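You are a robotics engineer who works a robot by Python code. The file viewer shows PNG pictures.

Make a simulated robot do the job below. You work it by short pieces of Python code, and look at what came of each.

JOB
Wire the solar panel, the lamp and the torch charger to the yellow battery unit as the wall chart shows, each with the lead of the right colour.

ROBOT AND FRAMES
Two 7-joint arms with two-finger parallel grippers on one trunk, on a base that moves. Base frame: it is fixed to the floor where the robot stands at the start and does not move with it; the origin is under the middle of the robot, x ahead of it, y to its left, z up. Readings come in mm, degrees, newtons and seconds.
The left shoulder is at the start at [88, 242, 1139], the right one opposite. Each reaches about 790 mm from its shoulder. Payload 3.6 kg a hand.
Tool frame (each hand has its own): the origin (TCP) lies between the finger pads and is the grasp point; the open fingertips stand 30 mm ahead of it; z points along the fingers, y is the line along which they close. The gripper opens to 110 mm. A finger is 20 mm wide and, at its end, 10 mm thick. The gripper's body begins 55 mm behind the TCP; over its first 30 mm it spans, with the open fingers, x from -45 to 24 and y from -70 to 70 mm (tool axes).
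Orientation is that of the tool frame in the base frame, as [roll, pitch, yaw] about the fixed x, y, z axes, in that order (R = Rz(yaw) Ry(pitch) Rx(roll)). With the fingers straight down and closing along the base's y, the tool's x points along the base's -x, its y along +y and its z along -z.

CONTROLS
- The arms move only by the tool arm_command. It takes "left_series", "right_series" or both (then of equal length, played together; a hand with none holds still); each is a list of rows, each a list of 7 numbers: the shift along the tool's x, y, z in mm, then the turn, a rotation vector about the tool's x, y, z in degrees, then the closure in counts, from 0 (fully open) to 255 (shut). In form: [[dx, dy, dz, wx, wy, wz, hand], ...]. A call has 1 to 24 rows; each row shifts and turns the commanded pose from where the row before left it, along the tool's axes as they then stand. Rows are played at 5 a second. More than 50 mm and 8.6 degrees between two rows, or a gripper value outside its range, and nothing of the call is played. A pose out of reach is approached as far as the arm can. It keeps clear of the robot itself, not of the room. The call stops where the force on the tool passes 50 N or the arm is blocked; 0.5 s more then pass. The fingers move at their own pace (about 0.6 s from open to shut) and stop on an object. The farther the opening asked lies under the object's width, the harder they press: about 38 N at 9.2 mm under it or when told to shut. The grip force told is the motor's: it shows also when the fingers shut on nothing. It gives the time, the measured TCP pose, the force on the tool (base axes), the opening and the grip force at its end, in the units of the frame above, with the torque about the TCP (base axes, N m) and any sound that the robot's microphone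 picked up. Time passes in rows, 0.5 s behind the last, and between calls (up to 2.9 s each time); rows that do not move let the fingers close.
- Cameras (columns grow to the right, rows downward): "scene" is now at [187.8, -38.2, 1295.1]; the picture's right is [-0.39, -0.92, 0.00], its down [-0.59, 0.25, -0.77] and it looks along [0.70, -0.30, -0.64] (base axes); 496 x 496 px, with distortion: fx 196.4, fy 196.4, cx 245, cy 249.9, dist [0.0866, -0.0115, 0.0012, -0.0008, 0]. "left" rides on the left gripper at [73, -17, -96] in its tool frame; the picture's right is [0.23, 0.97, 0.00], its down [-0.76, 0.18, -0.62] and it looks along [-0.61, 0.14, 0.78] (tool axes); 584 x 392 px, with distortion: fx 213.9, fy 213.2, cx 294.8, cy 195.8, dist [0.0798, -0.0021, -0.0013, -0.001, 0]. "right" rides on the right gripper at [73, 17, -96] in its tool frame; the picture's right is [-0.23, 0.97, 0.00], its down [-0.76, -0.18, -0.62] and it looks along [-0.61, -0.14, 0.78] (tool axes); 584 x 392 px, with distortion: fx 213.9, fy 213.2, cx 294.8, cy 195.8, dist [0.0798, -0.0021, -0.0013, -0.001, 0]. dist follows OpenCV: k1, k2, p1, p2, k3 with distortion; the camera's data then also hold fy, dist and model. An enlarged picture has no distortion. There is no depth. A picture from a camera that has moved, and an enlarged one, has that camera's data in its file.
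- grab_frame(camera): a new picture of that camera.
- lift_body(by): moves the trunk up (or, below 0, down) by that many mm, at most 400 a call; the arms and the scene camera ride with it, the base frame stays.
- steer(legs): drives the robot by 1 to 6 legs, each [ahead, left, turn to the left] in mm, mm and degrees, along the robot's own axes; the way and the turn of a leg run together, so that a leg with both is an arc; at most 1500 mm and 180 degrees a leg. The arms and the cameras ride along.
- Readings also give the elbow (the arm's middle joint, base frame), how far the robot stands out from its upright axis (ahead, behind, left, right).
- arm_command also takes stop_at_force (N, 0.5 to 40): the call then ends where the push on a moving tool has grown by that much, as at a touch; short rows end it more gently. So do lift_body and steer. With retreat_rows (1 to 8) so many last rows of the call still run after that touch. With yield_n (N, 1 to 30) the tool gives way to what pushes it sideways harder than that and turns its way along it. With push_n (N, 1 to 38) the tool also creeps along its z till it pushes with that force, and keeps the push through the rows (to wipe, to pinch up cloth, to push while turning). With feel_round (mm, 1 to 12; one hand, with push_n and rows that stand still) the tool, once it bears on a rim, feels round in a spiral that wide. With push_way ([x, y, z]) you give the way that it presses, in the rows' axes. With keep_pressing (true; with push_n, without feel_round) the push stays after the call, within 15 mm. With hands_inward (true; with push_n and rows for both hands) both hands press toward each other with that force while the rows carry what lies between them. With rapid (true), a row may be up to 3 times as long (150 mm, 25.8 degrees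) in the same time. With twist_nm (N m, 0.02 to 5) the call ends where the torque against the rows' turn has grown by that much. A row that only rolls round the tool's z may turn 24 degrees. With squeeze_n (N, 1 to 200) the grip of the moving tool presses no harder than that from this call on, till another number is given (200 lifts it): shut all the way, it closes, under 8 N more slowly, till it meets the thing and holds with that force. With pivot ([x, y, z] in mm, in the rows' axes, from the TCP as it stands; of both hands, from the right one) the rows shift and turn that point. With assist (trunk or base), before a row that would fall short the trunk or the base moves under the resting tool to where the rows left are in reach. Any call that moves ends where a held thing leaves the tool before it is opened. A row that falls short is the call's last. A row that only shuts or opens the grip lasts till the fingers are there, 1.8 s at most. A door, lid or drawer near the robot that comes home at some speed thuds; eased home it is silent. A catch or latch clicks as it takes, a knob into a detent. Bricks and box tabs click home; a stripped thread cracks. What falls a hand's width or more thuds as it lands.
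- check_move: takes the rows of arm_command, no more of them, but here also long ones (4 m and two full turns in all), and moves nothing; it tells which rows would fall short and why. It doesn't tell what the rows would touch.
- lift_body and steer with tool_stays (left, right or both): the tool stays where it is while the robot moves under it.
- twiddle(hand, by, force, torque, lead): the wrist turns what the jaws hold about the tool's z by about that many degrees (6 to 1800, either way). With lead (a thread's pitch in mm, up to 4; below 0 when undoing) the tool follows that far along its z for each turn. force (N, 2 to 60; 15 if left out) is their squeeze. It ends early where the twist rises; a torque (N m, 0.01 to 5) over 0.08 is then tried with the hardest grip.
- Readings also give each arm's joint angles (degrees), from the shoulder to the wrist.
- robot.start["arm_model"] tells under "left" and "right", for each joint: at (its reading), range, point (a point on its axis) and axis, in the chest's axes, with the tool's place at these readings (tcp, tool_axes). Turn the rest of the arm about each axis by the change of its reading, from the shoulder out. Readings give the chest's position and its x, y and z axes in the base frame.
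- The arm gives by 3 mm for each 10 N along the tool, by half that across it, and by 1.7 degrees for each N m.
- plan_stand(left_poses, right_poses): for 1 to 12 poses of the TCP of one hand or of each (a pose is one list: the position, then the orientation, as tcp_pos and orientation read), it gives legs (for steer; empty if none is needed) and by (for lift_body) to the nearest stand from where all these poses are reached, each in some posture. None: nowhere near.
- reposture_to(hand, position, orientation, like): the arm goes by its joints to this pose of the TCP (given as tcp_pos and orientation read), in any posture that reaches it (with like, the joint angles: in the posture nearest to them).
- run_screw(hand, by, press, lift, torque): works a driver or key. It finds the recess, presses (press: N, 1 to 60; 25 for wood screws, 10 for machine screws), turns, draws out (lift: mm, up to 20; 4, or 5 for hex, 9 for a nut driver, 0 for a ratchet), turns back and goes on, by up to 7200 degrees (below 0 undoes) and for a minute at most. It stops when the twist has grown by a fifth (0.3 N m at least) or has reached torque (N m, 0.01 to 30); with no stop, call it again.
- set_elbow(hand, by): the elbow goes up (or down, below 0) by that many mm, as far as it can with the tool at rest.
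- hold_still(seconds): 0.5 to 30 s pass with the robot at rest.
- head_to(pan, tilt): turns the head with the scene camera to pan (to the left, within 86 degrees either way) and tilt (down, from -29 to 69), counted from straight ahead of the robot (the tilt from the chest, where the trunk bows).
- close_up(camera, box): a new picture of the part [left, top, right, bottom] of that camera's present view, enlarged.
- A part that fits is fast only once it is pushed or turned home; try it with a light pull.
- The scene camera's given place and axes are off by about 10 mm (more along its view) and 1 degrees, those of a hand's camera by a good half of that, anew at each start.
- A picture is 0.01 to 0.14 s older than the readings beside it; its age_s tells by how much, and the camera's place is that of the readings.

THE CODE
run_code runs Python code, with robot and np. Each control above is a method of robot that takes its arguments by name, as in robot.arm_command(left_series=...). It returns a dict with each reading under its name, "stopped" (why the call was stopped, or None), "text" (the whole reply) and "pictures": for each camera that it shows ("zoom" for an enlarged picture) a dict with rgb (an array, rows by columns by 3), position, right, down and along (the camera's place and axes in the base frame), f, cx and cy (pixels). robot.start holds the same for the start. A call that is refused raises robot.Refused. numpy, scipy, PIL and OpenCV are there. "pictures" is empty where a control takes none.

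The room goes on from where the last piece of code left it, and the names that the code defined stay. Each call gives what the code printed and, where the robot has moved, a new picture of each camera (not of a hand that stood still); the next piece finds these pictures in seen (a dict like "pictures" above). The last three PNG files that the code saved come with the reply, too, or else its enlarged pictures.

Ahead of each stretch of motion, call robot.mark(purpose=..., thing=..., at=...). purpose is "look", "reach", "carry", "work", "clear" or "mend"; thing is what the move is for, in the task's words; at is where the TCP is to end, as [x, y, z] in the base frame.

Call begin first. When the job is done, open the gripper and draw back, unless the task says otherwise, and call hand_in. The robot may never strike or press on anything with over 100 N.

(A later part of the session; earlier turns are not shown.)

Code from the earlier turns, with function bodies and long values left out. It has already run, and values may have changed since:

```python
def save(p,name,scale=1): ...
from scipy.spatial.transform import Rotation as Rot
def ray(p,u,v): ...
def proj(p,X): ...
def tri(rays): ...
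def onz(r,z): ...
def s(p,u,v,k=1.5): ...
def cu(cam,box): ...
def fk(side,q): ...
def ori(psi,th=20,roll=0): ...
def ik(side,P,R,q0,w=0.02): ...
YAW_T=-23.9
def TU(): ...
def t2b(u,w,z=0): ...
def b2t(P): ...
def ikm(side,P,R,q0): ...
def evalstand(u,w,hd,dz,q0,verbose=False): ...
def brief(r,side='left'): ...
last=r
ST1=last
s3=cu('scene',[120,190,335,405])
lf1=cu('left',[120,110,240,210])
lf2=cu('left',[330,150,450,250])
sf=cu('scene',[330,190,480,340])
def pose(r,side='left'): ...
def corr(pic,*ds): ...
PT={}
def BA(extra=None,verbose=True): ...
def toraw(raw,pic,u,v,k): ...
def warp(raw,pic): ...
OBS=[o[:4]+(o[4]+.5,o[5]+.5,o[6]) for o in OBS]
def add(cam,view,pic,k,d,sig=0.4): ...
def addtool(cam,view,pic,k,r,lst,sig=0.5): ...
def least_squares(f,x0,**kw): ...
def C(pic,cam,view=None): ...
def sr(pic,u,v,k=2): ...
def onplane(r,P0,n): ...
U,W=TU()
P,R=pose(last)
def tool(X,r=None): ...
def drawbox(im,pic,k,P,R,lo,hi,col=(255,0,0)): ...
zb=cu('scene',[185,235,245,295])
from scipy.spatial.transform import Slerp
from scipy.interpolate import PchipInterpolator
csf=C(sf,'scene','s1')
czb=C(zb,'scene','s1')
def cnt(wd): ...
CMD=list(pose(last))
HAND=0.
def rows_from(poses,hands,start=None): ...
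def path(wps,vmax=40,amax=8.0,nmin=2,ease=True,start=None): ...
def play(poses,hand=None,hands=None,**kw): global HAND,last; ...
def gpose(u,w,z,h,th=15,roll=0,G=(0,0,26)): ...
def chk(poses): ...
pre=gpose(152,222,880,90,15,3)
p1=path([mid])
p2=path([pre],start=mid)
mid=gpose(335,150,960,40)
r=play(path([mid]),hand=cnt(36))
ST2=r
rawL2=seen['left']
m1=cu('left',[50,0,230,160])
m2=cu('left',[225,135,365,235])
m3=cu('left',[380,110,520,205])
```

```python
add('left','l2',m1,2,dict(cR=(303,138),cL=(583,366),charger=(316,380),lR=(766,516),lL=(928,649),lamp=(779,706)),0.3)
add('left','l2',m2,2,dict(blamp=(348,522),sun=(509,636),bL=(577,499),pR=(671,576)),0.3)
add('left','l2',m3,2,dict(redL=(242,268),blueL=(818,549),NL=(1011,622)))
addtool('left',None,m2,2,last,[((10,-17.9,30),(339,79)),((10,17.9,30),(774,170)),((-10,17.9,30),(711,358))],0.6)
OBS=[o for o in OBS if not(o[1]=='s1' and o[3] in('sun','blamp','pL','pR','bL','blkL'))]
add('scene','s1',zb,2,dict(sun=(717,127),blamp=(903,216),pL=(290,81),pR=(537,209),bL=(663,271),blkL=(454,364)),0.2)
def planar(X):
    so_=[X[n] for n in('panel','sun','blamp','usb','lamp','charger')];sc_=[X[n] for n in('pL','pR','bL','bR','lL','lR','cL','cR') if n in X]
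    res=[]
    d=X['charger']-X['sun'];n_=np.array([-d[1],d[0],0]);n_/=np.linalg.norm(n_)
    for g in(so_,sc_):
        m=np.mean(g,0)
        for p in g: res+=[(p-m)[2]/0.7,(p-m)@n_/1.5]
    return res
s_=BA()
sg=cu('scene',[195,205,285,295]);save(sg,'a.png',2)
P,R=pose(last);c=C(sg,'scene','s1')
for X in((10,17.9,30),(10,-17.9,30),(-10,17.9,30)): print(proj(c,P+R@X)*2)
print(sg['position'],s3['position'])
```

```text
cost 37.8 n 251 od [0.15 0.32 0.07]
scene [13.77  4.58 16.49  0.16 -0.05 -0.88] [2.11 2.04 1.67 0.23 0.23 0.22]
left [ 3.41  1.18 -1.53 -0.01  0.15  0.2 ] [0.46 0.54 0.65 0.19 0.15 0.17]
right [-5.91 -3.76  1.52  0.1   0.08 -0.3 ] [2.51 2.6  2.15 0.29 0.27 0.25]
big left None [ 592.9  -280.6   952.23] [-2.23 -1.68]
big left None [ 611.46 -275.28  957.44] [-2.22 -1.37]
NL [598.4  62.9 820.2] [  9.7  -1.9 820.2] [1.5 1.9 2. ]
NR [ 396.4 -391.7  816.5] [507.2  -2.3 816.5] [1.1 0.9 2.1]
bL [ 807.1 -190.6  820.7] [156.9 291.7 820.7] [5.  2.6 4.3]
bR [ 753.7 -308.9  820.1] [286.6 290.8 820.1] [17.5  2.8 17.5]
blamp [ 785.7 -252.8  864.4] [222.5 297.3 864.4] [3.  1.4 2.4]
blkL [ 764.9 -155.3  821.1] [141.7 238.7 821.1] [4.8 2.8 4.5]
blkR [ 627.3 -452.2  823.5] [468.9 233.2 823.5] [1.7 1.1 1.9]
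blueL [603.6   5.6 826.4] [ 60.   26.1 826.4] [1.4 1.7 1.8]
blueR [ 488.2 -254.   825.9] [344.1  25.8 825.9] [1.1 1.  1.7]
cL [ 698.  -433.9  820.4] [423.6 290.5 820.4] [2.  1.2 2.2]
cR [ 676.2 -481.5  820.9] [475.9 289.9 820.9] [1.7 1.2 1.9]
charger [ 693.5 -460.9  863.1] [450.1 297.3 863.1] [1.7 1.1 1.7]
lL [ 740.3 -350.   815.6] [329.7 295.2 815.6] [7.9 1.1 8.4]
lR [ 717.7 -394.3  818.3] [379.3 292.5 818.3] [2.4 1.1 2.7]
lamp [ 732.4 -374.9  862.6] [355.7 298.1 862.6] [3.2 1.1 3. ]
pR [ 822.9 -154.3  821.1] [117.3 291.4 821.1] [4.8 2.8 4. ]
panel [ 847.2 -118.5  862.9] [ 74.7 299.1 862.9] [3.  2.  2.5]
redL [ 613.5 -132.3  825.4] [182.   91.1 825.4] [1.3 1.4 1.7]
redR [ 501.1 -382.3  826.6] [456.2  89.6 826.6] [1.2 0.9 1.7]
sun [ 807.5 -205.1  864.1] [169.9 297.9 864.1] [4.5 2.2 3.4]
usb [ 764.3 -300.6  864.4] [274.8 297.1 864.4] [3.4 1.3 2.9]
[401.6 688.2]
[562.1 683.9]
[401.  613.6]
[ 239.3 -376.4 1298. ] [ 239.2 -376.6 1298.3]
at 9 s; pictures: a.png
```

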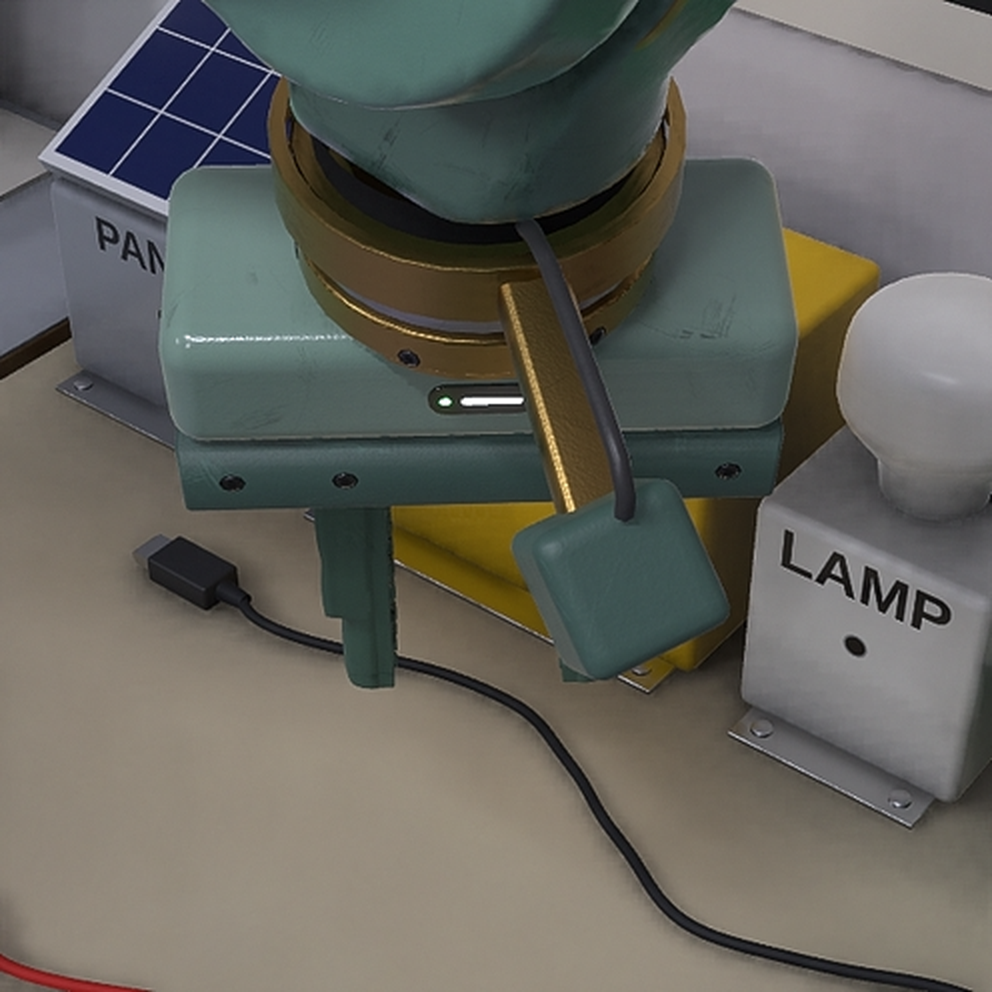

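```python
TOOLOBS=[]
addtool('left',None,lf1,2,ST1,[((10,-55.8,30),(745,172)),((-10,-55.8,30),(752,388))],0.8)
addtool('left',None,lf2,2,ST1,[((10,55.8,30),(449,135)),((-10,55.8,30),(360,307))],0.8)
addtool('scene','s1',sf,2,ST1,[((10,55.8,30),(223,871))],1.0)
addtool('left',None,m2,2,ST2,[((10,-18.6,30),(339,79)),((10,18.6,30),(774,170)),((-10,18.6,30),(711,358))],0.6)
addtool('scene','s1',sg,2,ST2,[((10,18.6,30),(394,688)),((10,-18.6,30),(562,683))],0.4)
OBS=[o for o in OBS if not(o[1]=='s1' and o[3] in('lamp','lL','lR'))]
add('scene','s1',sg,2,dict(lamp=(855,646),lL=(762,728),lR=(900,799)),0.2)
s_=BA(planar,False)
pre=gpose(152,231,860,90,15,-3)
p=path([gpose(200,205,905,78,15,-3),pre]);chk(p)
r=play(p)
```

```text
cost 33.2 n 281 od [-0.45  0.6   0.09]
scene [13.29  3.89 15.62  0.11  0.08 -0.84] [1.91 1.83 1.59 0.21 0.22 0.21]
left [ 3.78  1.69 -3.41  0.05  0.04  0.22] [0.41 0.5  0.65 0.17 0.13 0.16]
right [-5.61 -3.9  -0.17  0.13 -0.02 -0.27] [2.49 2.55 2.14 0.28 0.26 0.25]
every row is in reach
t 11.8 stopped None pos [750.5, -167.4, 883.4] ori [-176.9, 15.3, -113.2] F [-0.2, 0.1, 0.4] T [0.04, -0.01, 0.02] w 35.8 gf 0.1 q [112.0, 54.0, -121.1, 79.8, 110.3, -87.0, 142.6]
  err [ 0.8 -0.2 -1.7] [ 0.3 -0.1 -0.1] F uwz [-0.  -0.2  0.4]
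   ["left joints allow a turn about the tool's z of: [320.0, -30.0]"]
at 12 s; pictures: scene, left
```

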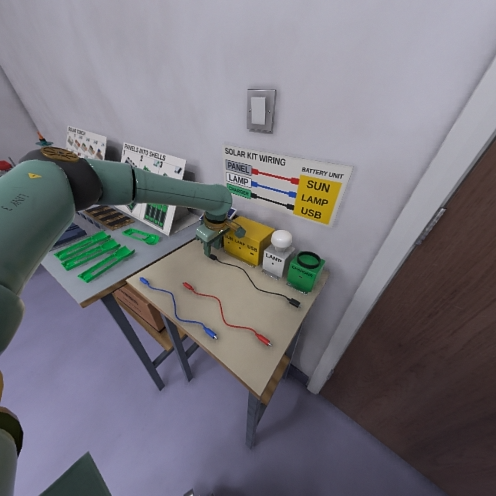

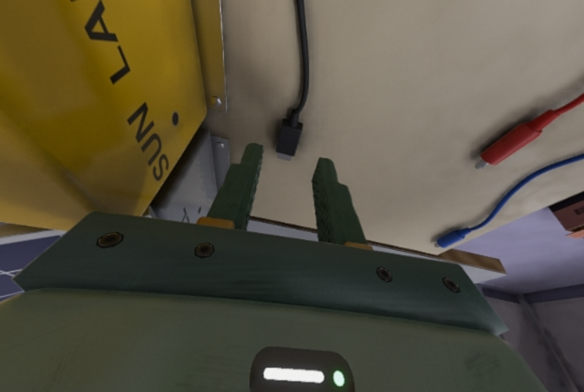

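```python
ST3=last
def pred(m,cam='left',view=None,k=2):
    c=C(m,cam,view);h,w=m['rgb'].shape[:2]
    print({n:tuple(int(v) for v in proj(c,X)*k) for n,X in PT.items() if 0<proj(c,X)[0]<w and 0<proj(c,X)[1]<h and (X-c['position'])@c['along']>0})
n1=cu('left',[240,100,340,167]);save(n1,'a.png',2)
n2=cu('left',[150,80,270,165]);save(n2,'b.png',2)
n3=cu('left',[420,110,560,260]);save(n3,'c.png',2)
for m in(n1,n2,n3):pred(m)
```

```text
{'blkL': (543, 478)}
{'bL': (643, 232), 'pR': (669, 617), 'sun': (283, 407)}
{'NL': (402, 758), 'blueL': (462, 681), 'redL': (731, 211)}
at 12 s; pictures: a.png, b.png, c.png
```

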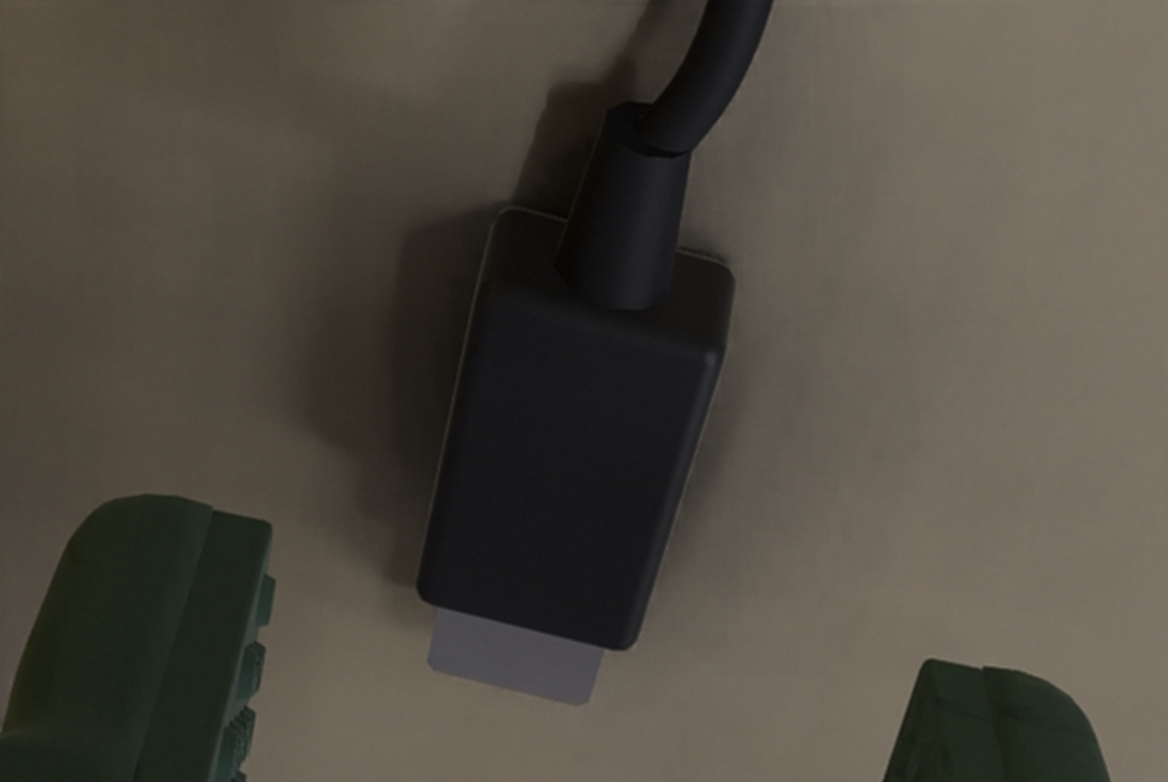

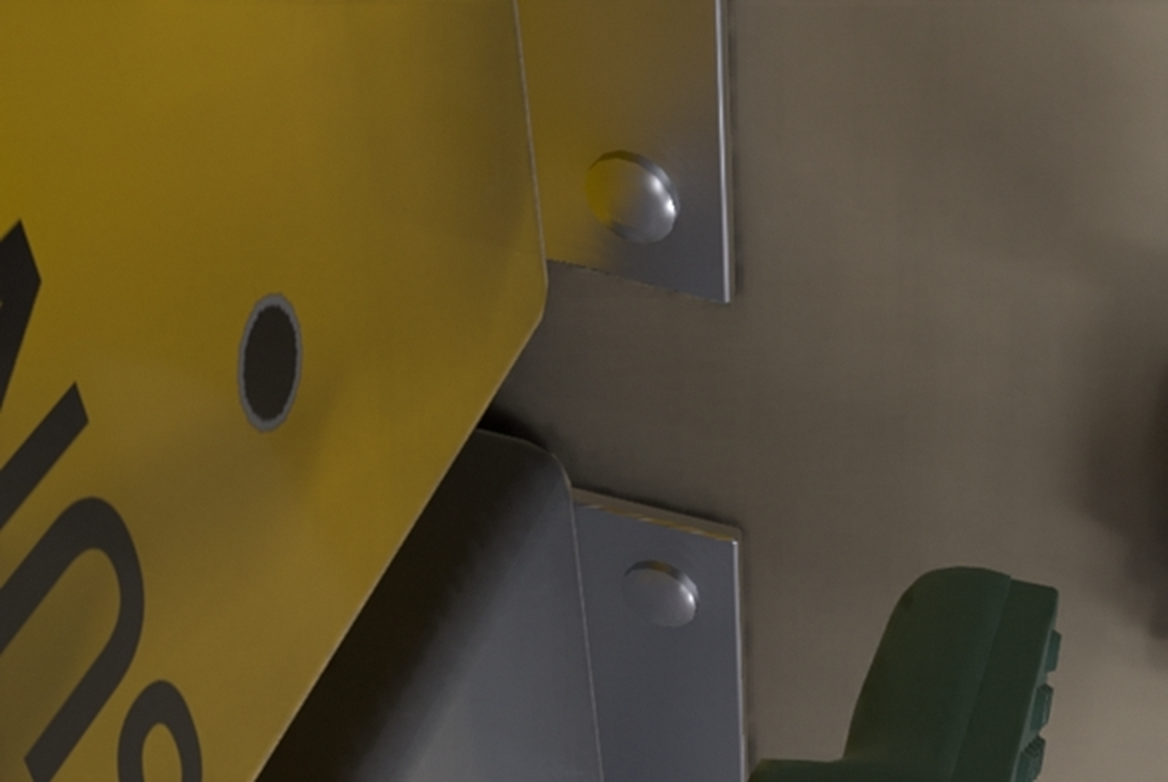

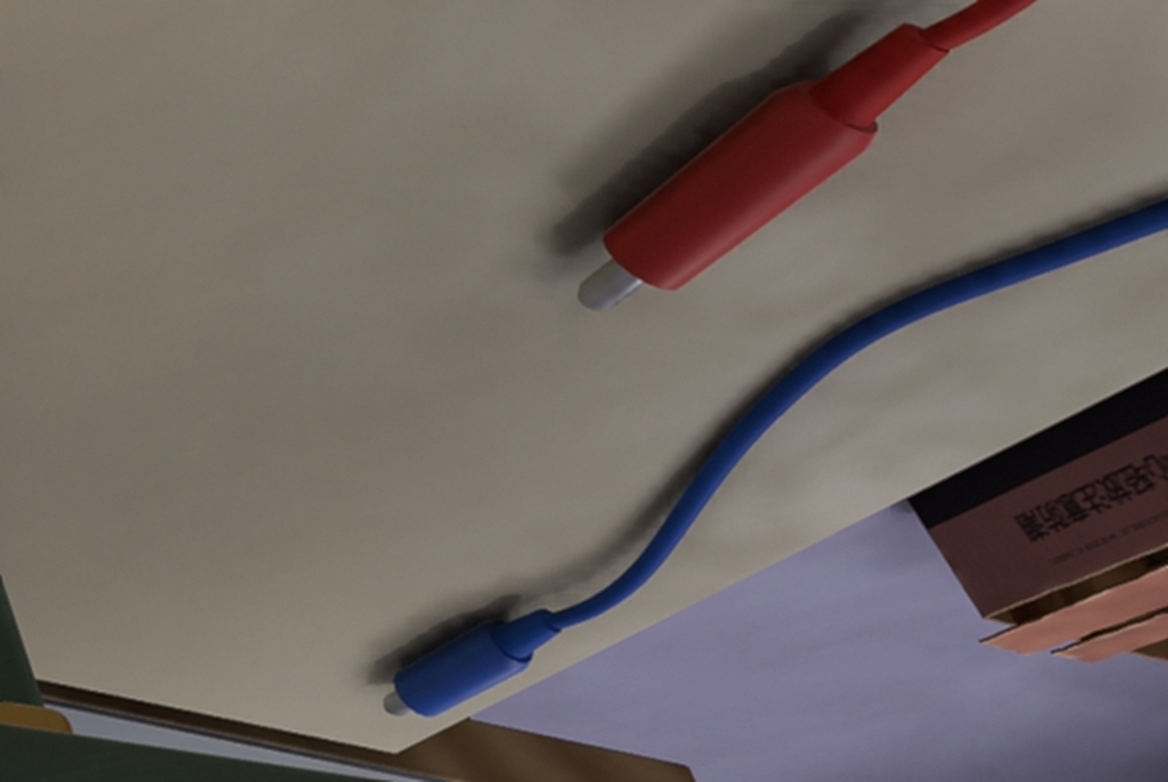

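```python
add('left','l3',n1,2,dict(blkL=(573,430)))
add('left','l3',n2,2,dict(sun=(270,362),bL=(632,196),pR=(661,594)),0.25)
add('left','l3',n3,2,dict(redL=(735,189),blueL=(461,669),NL=(398,752)))
add('left','l3',n1,2,dict(kt1=(587,707),kt2=(426,668)),0.25)
add('scene','s1',zb,2,dict(kt1=(363,332),kt2=(404,305)),0.2)
s_=BA(planar)
c=C(n1,'left','l3')
for z in(827,829):
  for n,uv in dict(fa=(413,601),fb=(634,655),ba=(483,298),bb=(725,355)).items(): print(z,n,b2t(onz(sr(c,*uv),z)))
for z in(816,818):
  for n,uv in dict(ba0=(497,203),bb0=(738,263)).items(): print(z,n,b2t(onz(sr(c,*uv),z)))
```

```text
cost 40.2 n 309 od [-1.08  0.45  0.08]
scene [12.37  3.17 15.68 -0.02  0.26 -0.79] [1.84 1.73 1.55 0.19 0.2  0.19]
left [ 4.07  2.02 -3.14  0.18 -0.1   0.32] [0.37 0.39 0.61 0.12 0.11 0.14]
right [-5.67 -3.97 -0.18  0.23 -0.16 -0.19] [2.44 2.48 2.12 0.26 0.25 0.24]
NL [599.1  61.3 820.5] [ 10.8  -0.6 820.5] [0.8 1.1 1.1]
NR [ 394.9 -392.2  818.5] [508.2  -3.5 818.5] [0.9 0.8 1.9]
bL [ 805.1 -193.7  821.8] [160.5 291.1 821.8] [1.1 0.9 1.4]
bR [ 751.3 -311.3  821.7] [289.9 289.6 821.7] [1.5 1.1 1.4]
blamp [ 784.6 -255.2  864.7] [225.1 297.3 864.7] [1.5 0.8 1.4]
blkL [ 759.6 -160.4  824.9] [148.5 236.  824.9] [0.9 1.  1.3]
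blkR [ 624.8 -453.6  825.2] [471.2 231.5 825.2] [1.4 0.8 1.7]
blueL [603.7   3.7 826.6] [ 61.7  27.  826.6] [0.7 0.9 1. ]
blueR [ 487.1 -255.2  827.4] [345.6  25.3 827.4] [0.8 0.8 1.4]
cL [ 695.7 -435.7  821.8] [426.1 289.1 821.8] [1.1 0.7 1.4]
cR [ 674.  -483.4  821.9] [478.5 288.6 821.9] [1.1 0.8 1.3]
charger [ 691.  -462.5  864.6] [452.5 295.7 864.6] [1.1 0.7 1.3]
kt1 [ 763.3 -138.   826.9] [126.5 230.3 826.9] [0.8 1.2 1.3]
kt2 [ 774.1 -143.4  827.3] [127.1 242.3 827.3] [0.9 1.2 1.4]
lL [ 733.8 -351.9  821.9] [334.  290.  821.9] [1.3 0.7 1.4]
lR [ 713.9 -395.7  821.7] [382.2 289.6 821.7] [1.2 0.6 1.4]
lamp [ 729.6 -376.6  864.6] [358.4 296.1 864.6] [1.4 0.6 1.4]
pR [ 821.5 -157.1  821.8] [120.4 291.3 821.8] [1.2 1.1 1.4]
panel [ 844.5 -122.3  864.4] [ 79.3 298.2 864.4] [1.8 1.3 1.4]
redL [ 612.6 -134.6  826.3] [184.5  91.2 826.3] [0.6 0.7 0.9]
redR [ 499.3 -383.3  828.6] [457.8  88.3 828.6] [0.9 0.7 1.5]
sun [ 805.9 -207.8  864.7] [173.1 297.5 864.7] [1.4 1.  1.4]
usb [ 763.  -302.9  864.6] [277.4 296.9 864.6] [1.6 1.  1.4]
827 fa [132.8 244.2 827. ]
827 fb [132.7 228.1 827. ]
827 ba [158.7 243.5 827. ]
827 bb [159. 228. 827.]
829 fa [134.6 244.1 829. ]
829 fb [134.5 228.3 829. ]
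829 ba [160.2 243.4 829. ]
829 bb [160.5 228.1 829. ]
816 ba0 [158.1 244.1 816. ]
816 bb0 [158.3 227.9 816. ]
818 ba0 [159.5 244.  818. ]
818 bb0 [159.6 228.  818. ]
at 12 s; pictures: none, as the robot has not moved
```

```python
Gw=t2b(150,235.9,827.5)
YAW_T=-24.28;U,W=TU()
def sync(): CMD[:]=pose(last)
sync()
g=b2t(Gw);tg=gpose(*g,89.7,15,-1.5)
r=play(path([tg],vmax=5,ease=False),hand=cnt(28),stop_at_force=4)
print(b2t(pose(r)[0]+pose(r)[1]@[0,0,26]),g)
if not r['stopped']:
    sync();r=play([tuple(CMD)],hands=[255])
    g1=cu('left',[240,130,340,197]);save(g1,'a.png',2)
```

```text
t 13.8 stopped None pos [755.1, -166.9, 856.2] ori [-178.7, 14.7, -114.1] F [-0.7, 0.9, 1.0] T [-0.03, 0.0, -0.01] w 27.1 gf 0.1 q [107.4, 51.7, -120.4, 75.0, 110.3, -84.2, 139.1]
  err [-0.4  0.7  3.6] [-0.2  0.3  0.1] F uwz [-0.5 -1.   1. ]
   ["left joints allow a turn about the tool's z of: [310.0, -40.0]"]
[148.1 236.1 831.1] [148.4 236.9 827.5]
t 14.4 stopped None pos [755.6, -167.1, 855.9] ori [-178.6, 14.7, -114.0] F [0.2, 0.4, 0.6] T [0.0, -0.02, 0.01] w 14.7 gf 37.5 q [107.3, 51.6, -120.4, 74.7, 110.4, -84.2, 139.0]
  err [ 0.5 -0.2 -0.3] [-0.  -0.1  0.1] F uwz [-0.4  0.   0.6]
   ["left joints allow a turn about the tool's z of: [310.0, -40.0]"]
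at 14 s; pictures: scene, left, a.png
```

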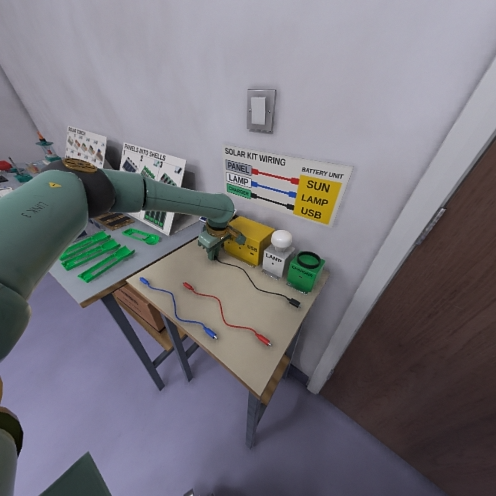

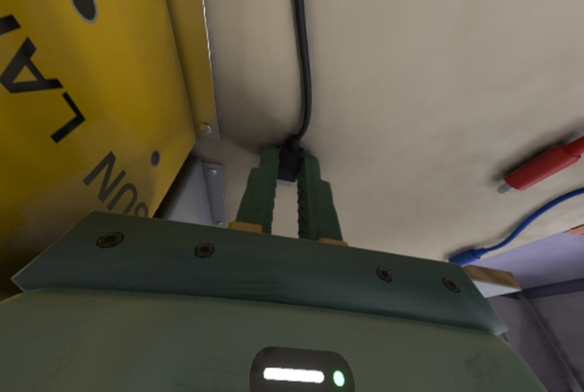

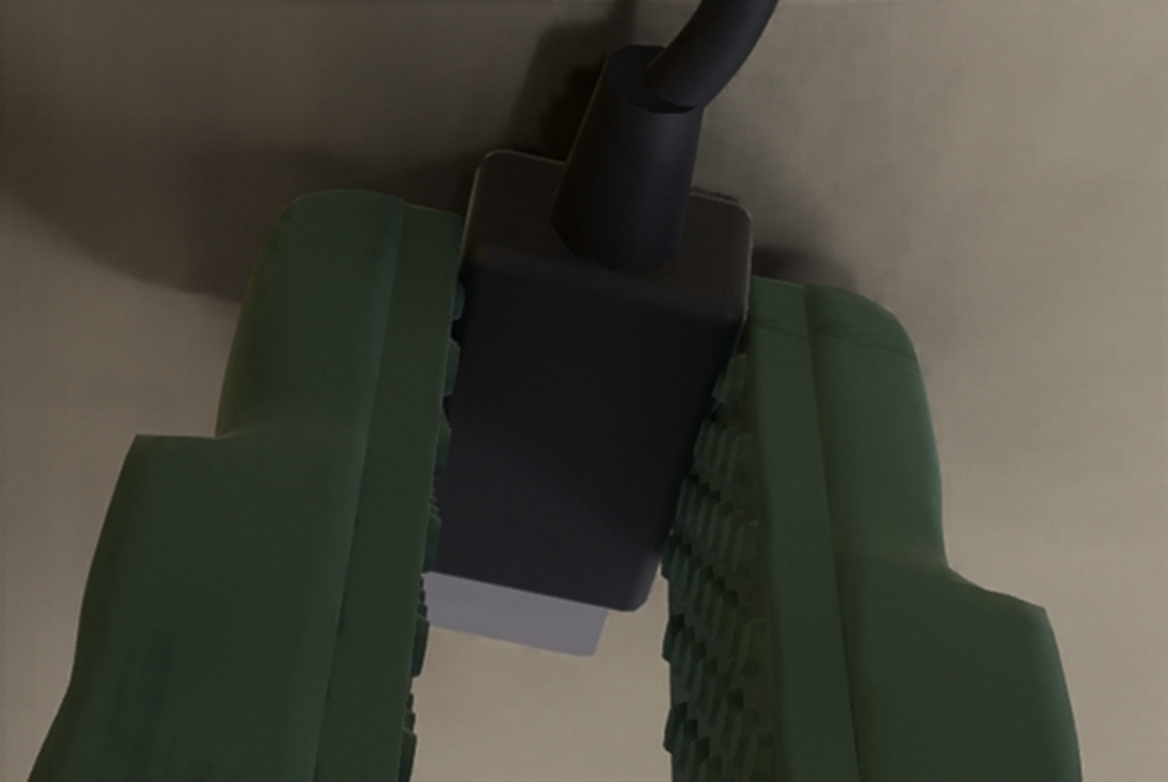

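```python
ST4=last
g2=cu('left',[130,110,250,240]);save(g2,'a.png',2);pred(g2)
c=C(g1,'left')
for n,uv in dict(fb=(643,615),ba=(459,258),bb=(748,319)).items(): print(n,b2t(onz(sr(c,*uv),829.6)),tool(onz(sr(c,*uv),829.6)))
for n,uv in dict(ba0=(480,146),bb0=(755,205)).items(): print(n,b2t(onz(sr(c,*uv),819.6)))
c0=C(n1,'left','l3')
for n,uv in dict(fb=(634,655),ba=(483,298),bb=(725,355)).items(): print('before',n,b2t(onz(sr(c0,*uv),829.6)))
for n,uv in dict(ba0=(497,203),bb0=(738,263)).items(): print('before',n,b2t(onz(sr(c0,*uv),819.6)))
P,R=pose(last);print(b2t(P+R@[10,0,30]),b2t(P+R@[-10,0,30]))
g3=cu('scene',[195,235,240,280]);save(g3,'b.png',2)
```

```text
{'bL': (672, 107), 'blkL': (1167, 317), 'pR': (706, 367), 'sun': (385, 293), 'kt2': (1084, 440)}
fb [133.4 229.9 829.6] [-13.9   6.9  30.7]
ba [159.2 245.8 829.6] [11.1 -9.  24.5]
bb [159.3 229.7 829.6] [11.1  7.  24.1]
ba0 [158.7 245.7 819.6]
bb0 [158.9 229.7 819.6]
before fb [133.5 229.2 829.6]
before ba [159.  244.5 829.6]
before bb [159.4 229.3 829.6]
before ba0 [158.9 245.  819.6]
before bb0 [159.2 229.2 819.6]
[156.8 236.8 824.4] [137.4 236.7 829.4]
at 14 s; pictures: a.png, b.png
```

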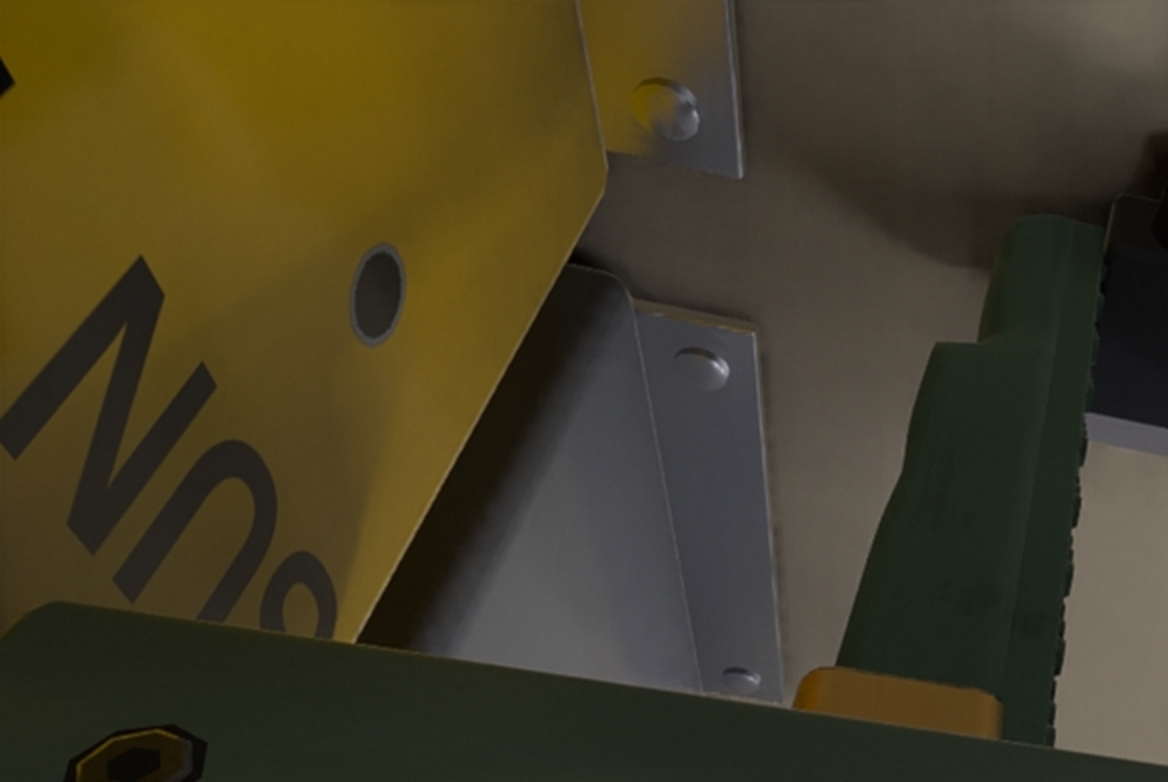

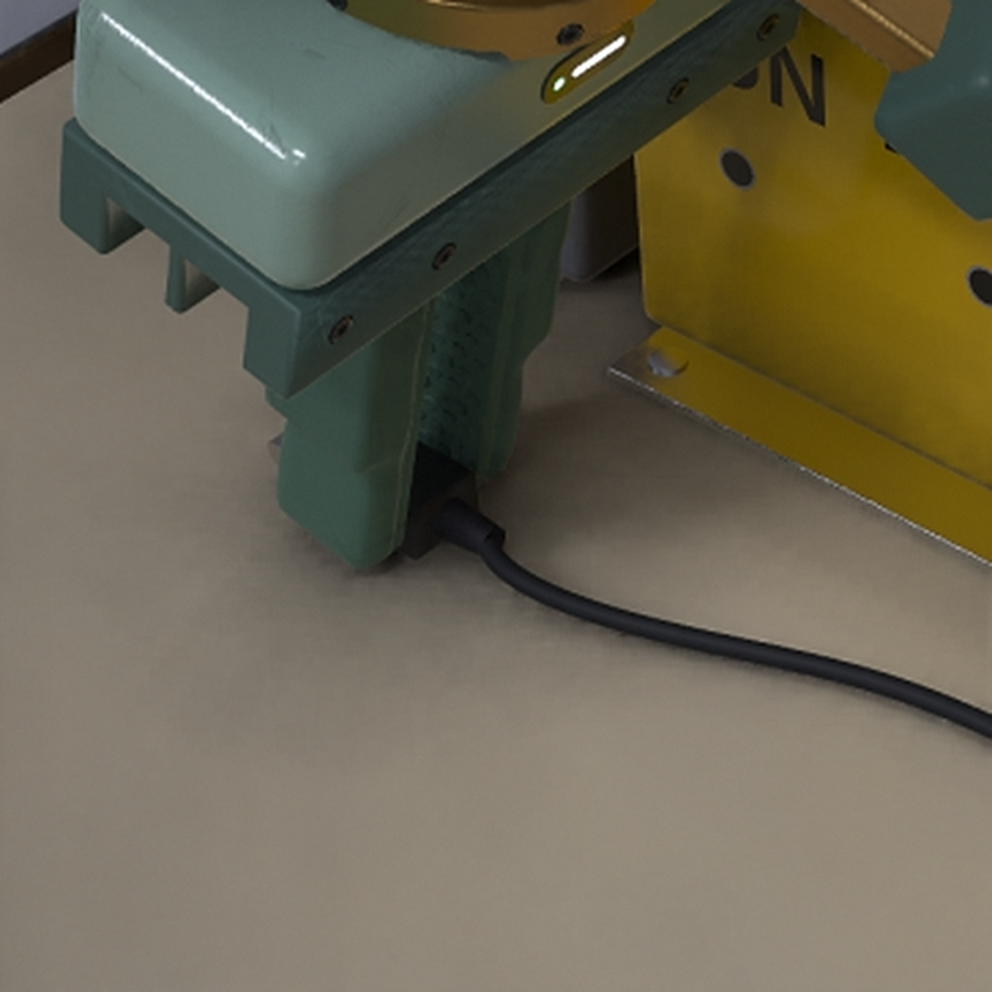

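```python
add('left','l4',g2,2,dict(sun=(378,294),bL=(666,109),pR=(702,368),pL=(740,680)),0.25)
sync();tg=(CMD[0]+[0,0,-3.6],CMD[1])
robot.mark(purpose='mend',thing='black lead, USB plug',at=[float(v) for v in tg[0]])
r=play([tuple(CMD),tg],hands=[cnt(21)]*2)
P,R=pose(last);print(b2t(P+R@[10,0,30]),b2t(P+R@[-10,0,30]))
```

```text
t 15.3 stopped None pos [755.5, -167.6, 851.8] ori [-178.7, 14.7, -114.0] F [-0.9, 1.4, 2.2] T [0.02, 0.09, 0.0] w 21.1 gf 0.4 q [106.9, 51.4, -120.3, 74.4, 110.1, -83.9, 138.8]
  err [-0.1 -0.5 -0.5] [0.  0.1 0. ] F uwz [-0.9 -1.4  2.2]
   ["left joints allow a turn about the tool's z of: [310.0, -40.0]"]
[157.3 236.9 820.3] [137.9 236.8 825.3]
at 15 s; pictures: scene, left
```

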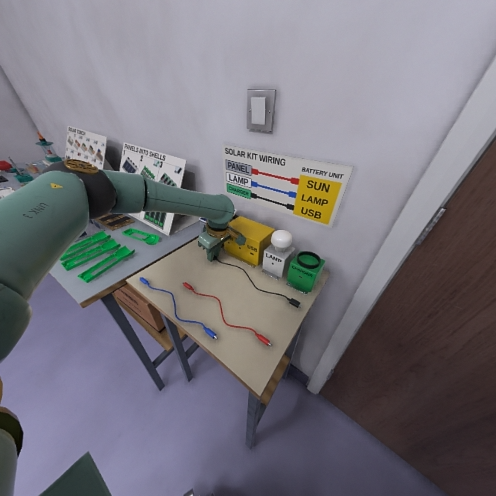

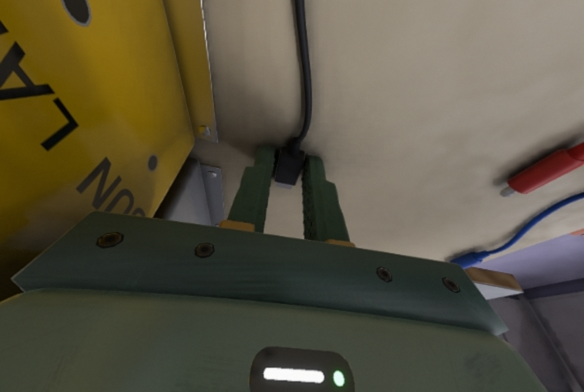

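```python
sync();r=play([tuple(CMD)],hands=[255]);ST5=r
h0=cu('left',[240,130,340,197]);save(h0,'a.png',2)
TIP=tool(t2b(125.2,237.0,824.6));print(TIP);TIP[1]=0
S=b2t(PT['usb']);print(S)
tg=gpose(S[0],S[1]-14,S[2],0,15,0,TIP)
robot.mark(purpose='carry',thing='black lead, USB plug to the battery unit USB socket',at=[float(v) for v in gpose(S[0],S[1]+8,S[2],0,15,0,TIP)[0]])
if r['left_grip_width']>12:
    sync();p=path([gpose(156,228,850,85,15,-1),gpose(225,225,866,35),gpose(S[0]-5,S[1]-32,S[2],4,15,0,TIP),tg],vmax=25,amax=7.5);print(len(p))
    r=play(p);ST6=r
    h1=cu('left',[240,130,340,197]);save(h1,'b.png',2)
    h2=cu('left',[235,150,335,217]);save(h2,'c.png',2)
```

```text
t 15.9 stopped None pos [755.1, -168.1, 851.2] ori [-178.8, 14.8, -114.2] F [-0.9, -0.1, 1.2] T [-0.02, 0.05, 0.0] w 14.9 gf 37.6 q [106.9, 51.4, -120.4, 74.5, 110.2, -84.0, 139.0]
  err [-0.4 -0.5 -0.6] [ 0.1  0.  -0.2] F uwz [ 0.5 -0.8  1.2]
   ["left joints allow a turn about the tool's z of: [310.0, -40.0]"]
[-22.8  -0.3  33.6]
[275.5 298.7 864.6]
15
t 19.4 stopped None pos [721.9, -284.6, 891.1] ori [-179.8, 15.1, 155.8] F [-0.3, -0.2, -0.9] T [0.04, 0.0, 0.04] w 14.9 gf 38.5 q [107.3, 54.2, -110.3, 92.1, 103.9, -73.6, 60.2]
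  err [-0.4 -0.  -0.1] [-0.2 -0.   0. ] F uwz [ 0.3 -0.2 -0.9]
   ["left joints allow a turn about the tool's z of: [230.0, -110.0]"]
at 19 s; pictures: scene, left, a.png, b.png, c.png
```

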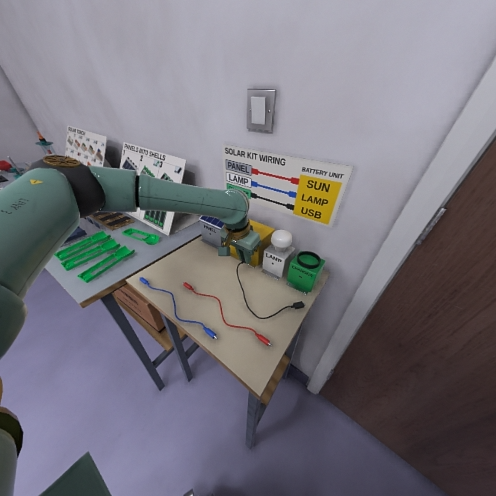

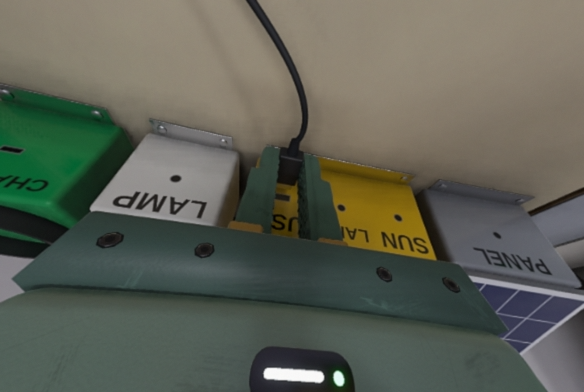

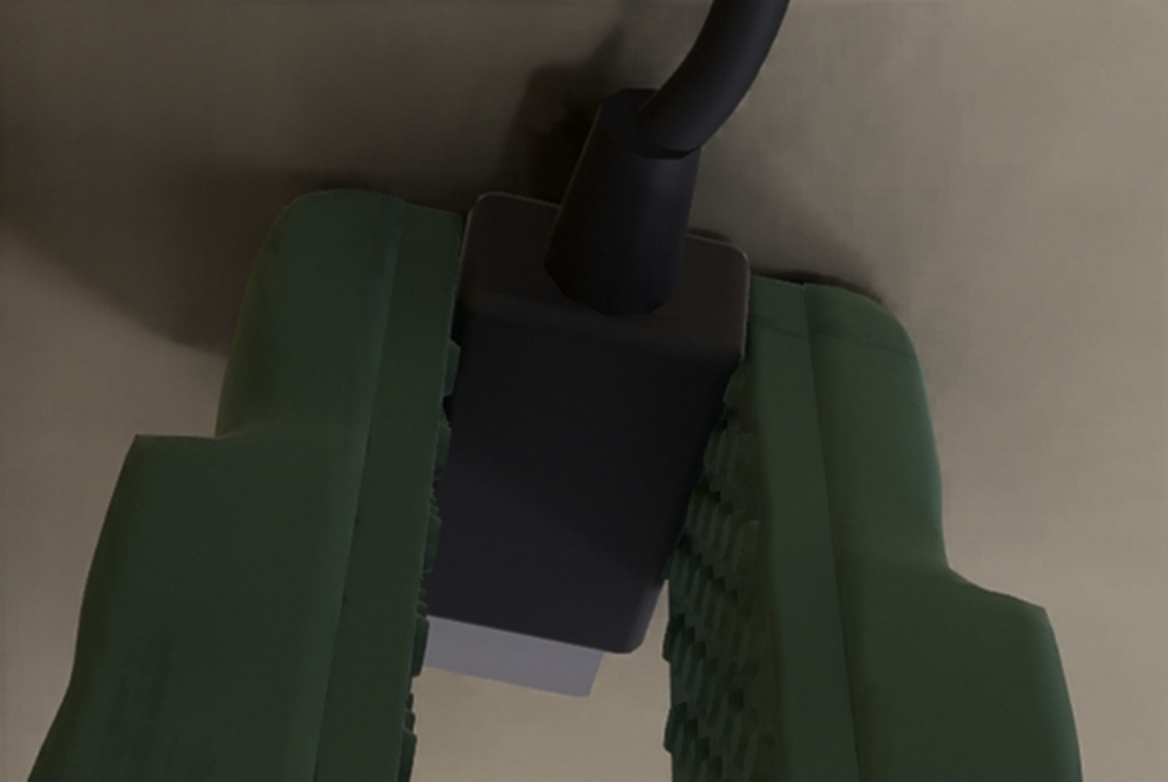

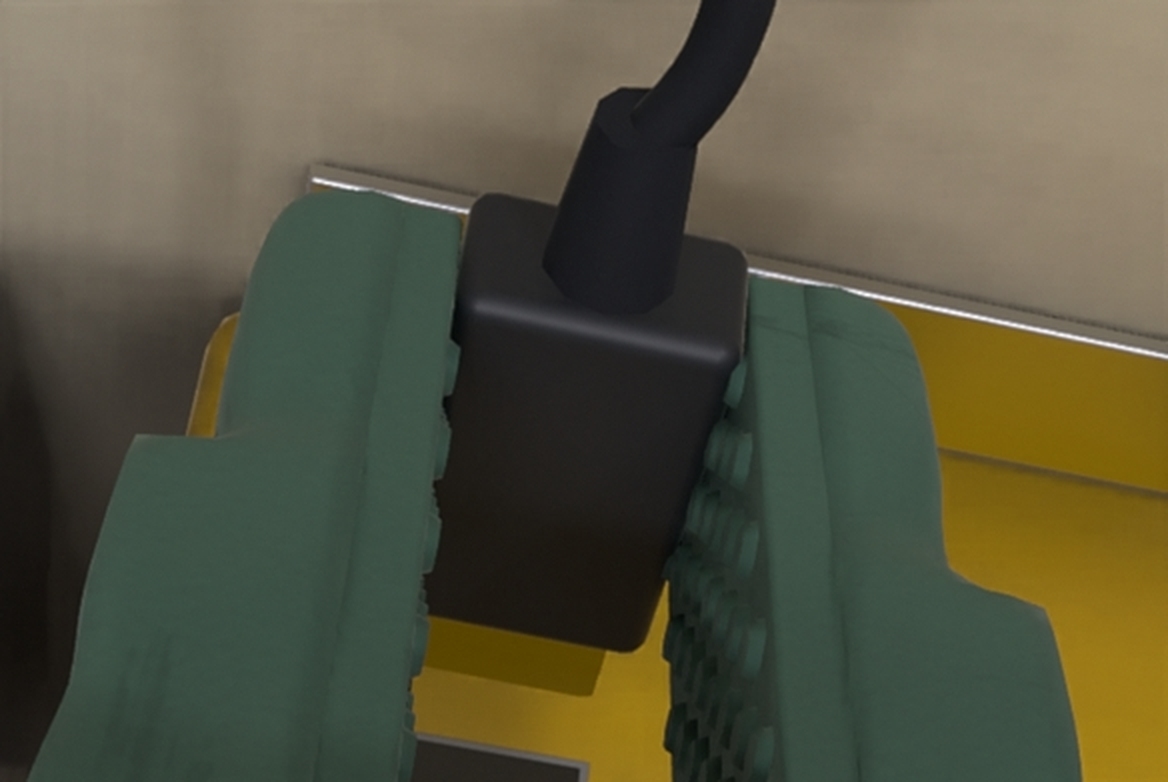

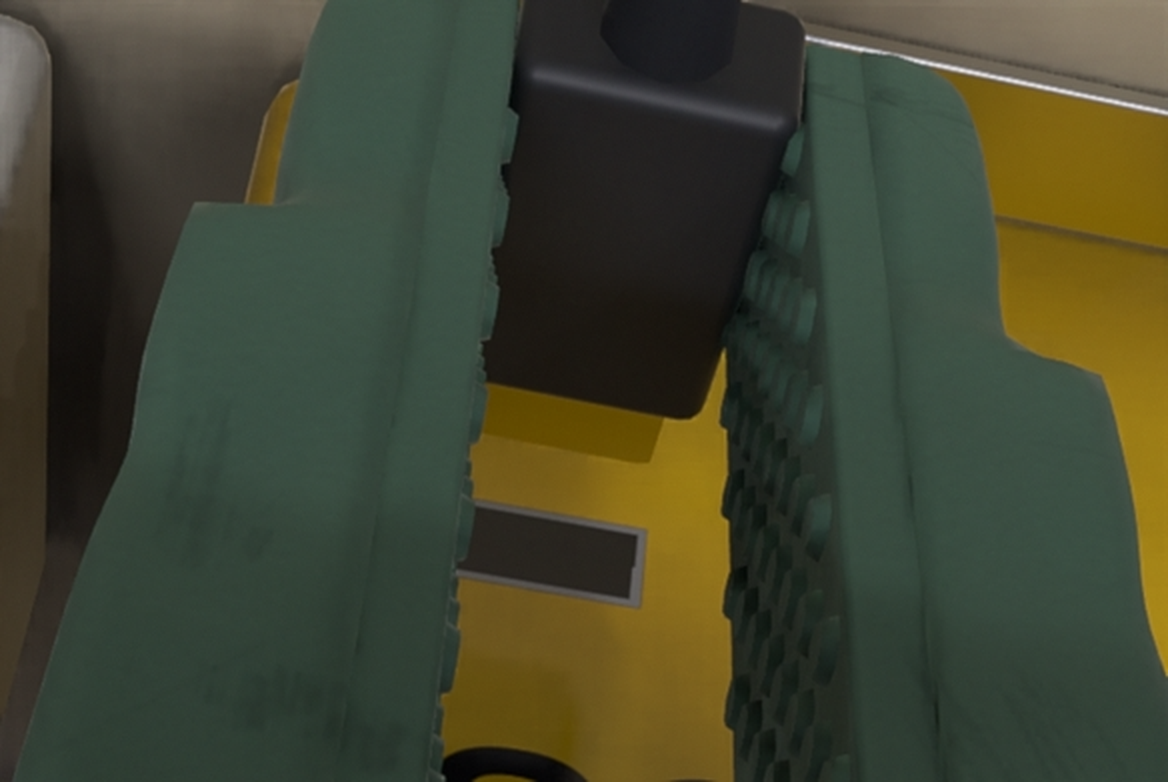

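```python
i1=cu('left',[130,110,250,200]);save(i1,'a.png',2);pred(i1)
i2=cu('left',[325,160,545,250]);save(i2,'b.png',2);pred(i2)
i3=cu('left',[0,75,125,170]);save(i3,'c.png',2);pred(i3);pred(h2)
```

```text
{'lL': (856, 284), 'lR': (350, 178), 'lamp': (453, 599)}
{'bL': (452, 244), 'blamp': (99, 411), 'blkL': (784, 20), 'pR': (660, 286), 'panel': (940, 558), 'sun': (420, 467), 'kt1': (969, 30), 'kt2': (887, 97)}
{'cL': (820, 322), 'cR': (192, 194), 'charger': (212, 626)}
{'bR': (457, 33), 'usb': (546, 557)}
at 19 s; pictures: a.png, b.png, c.png
```

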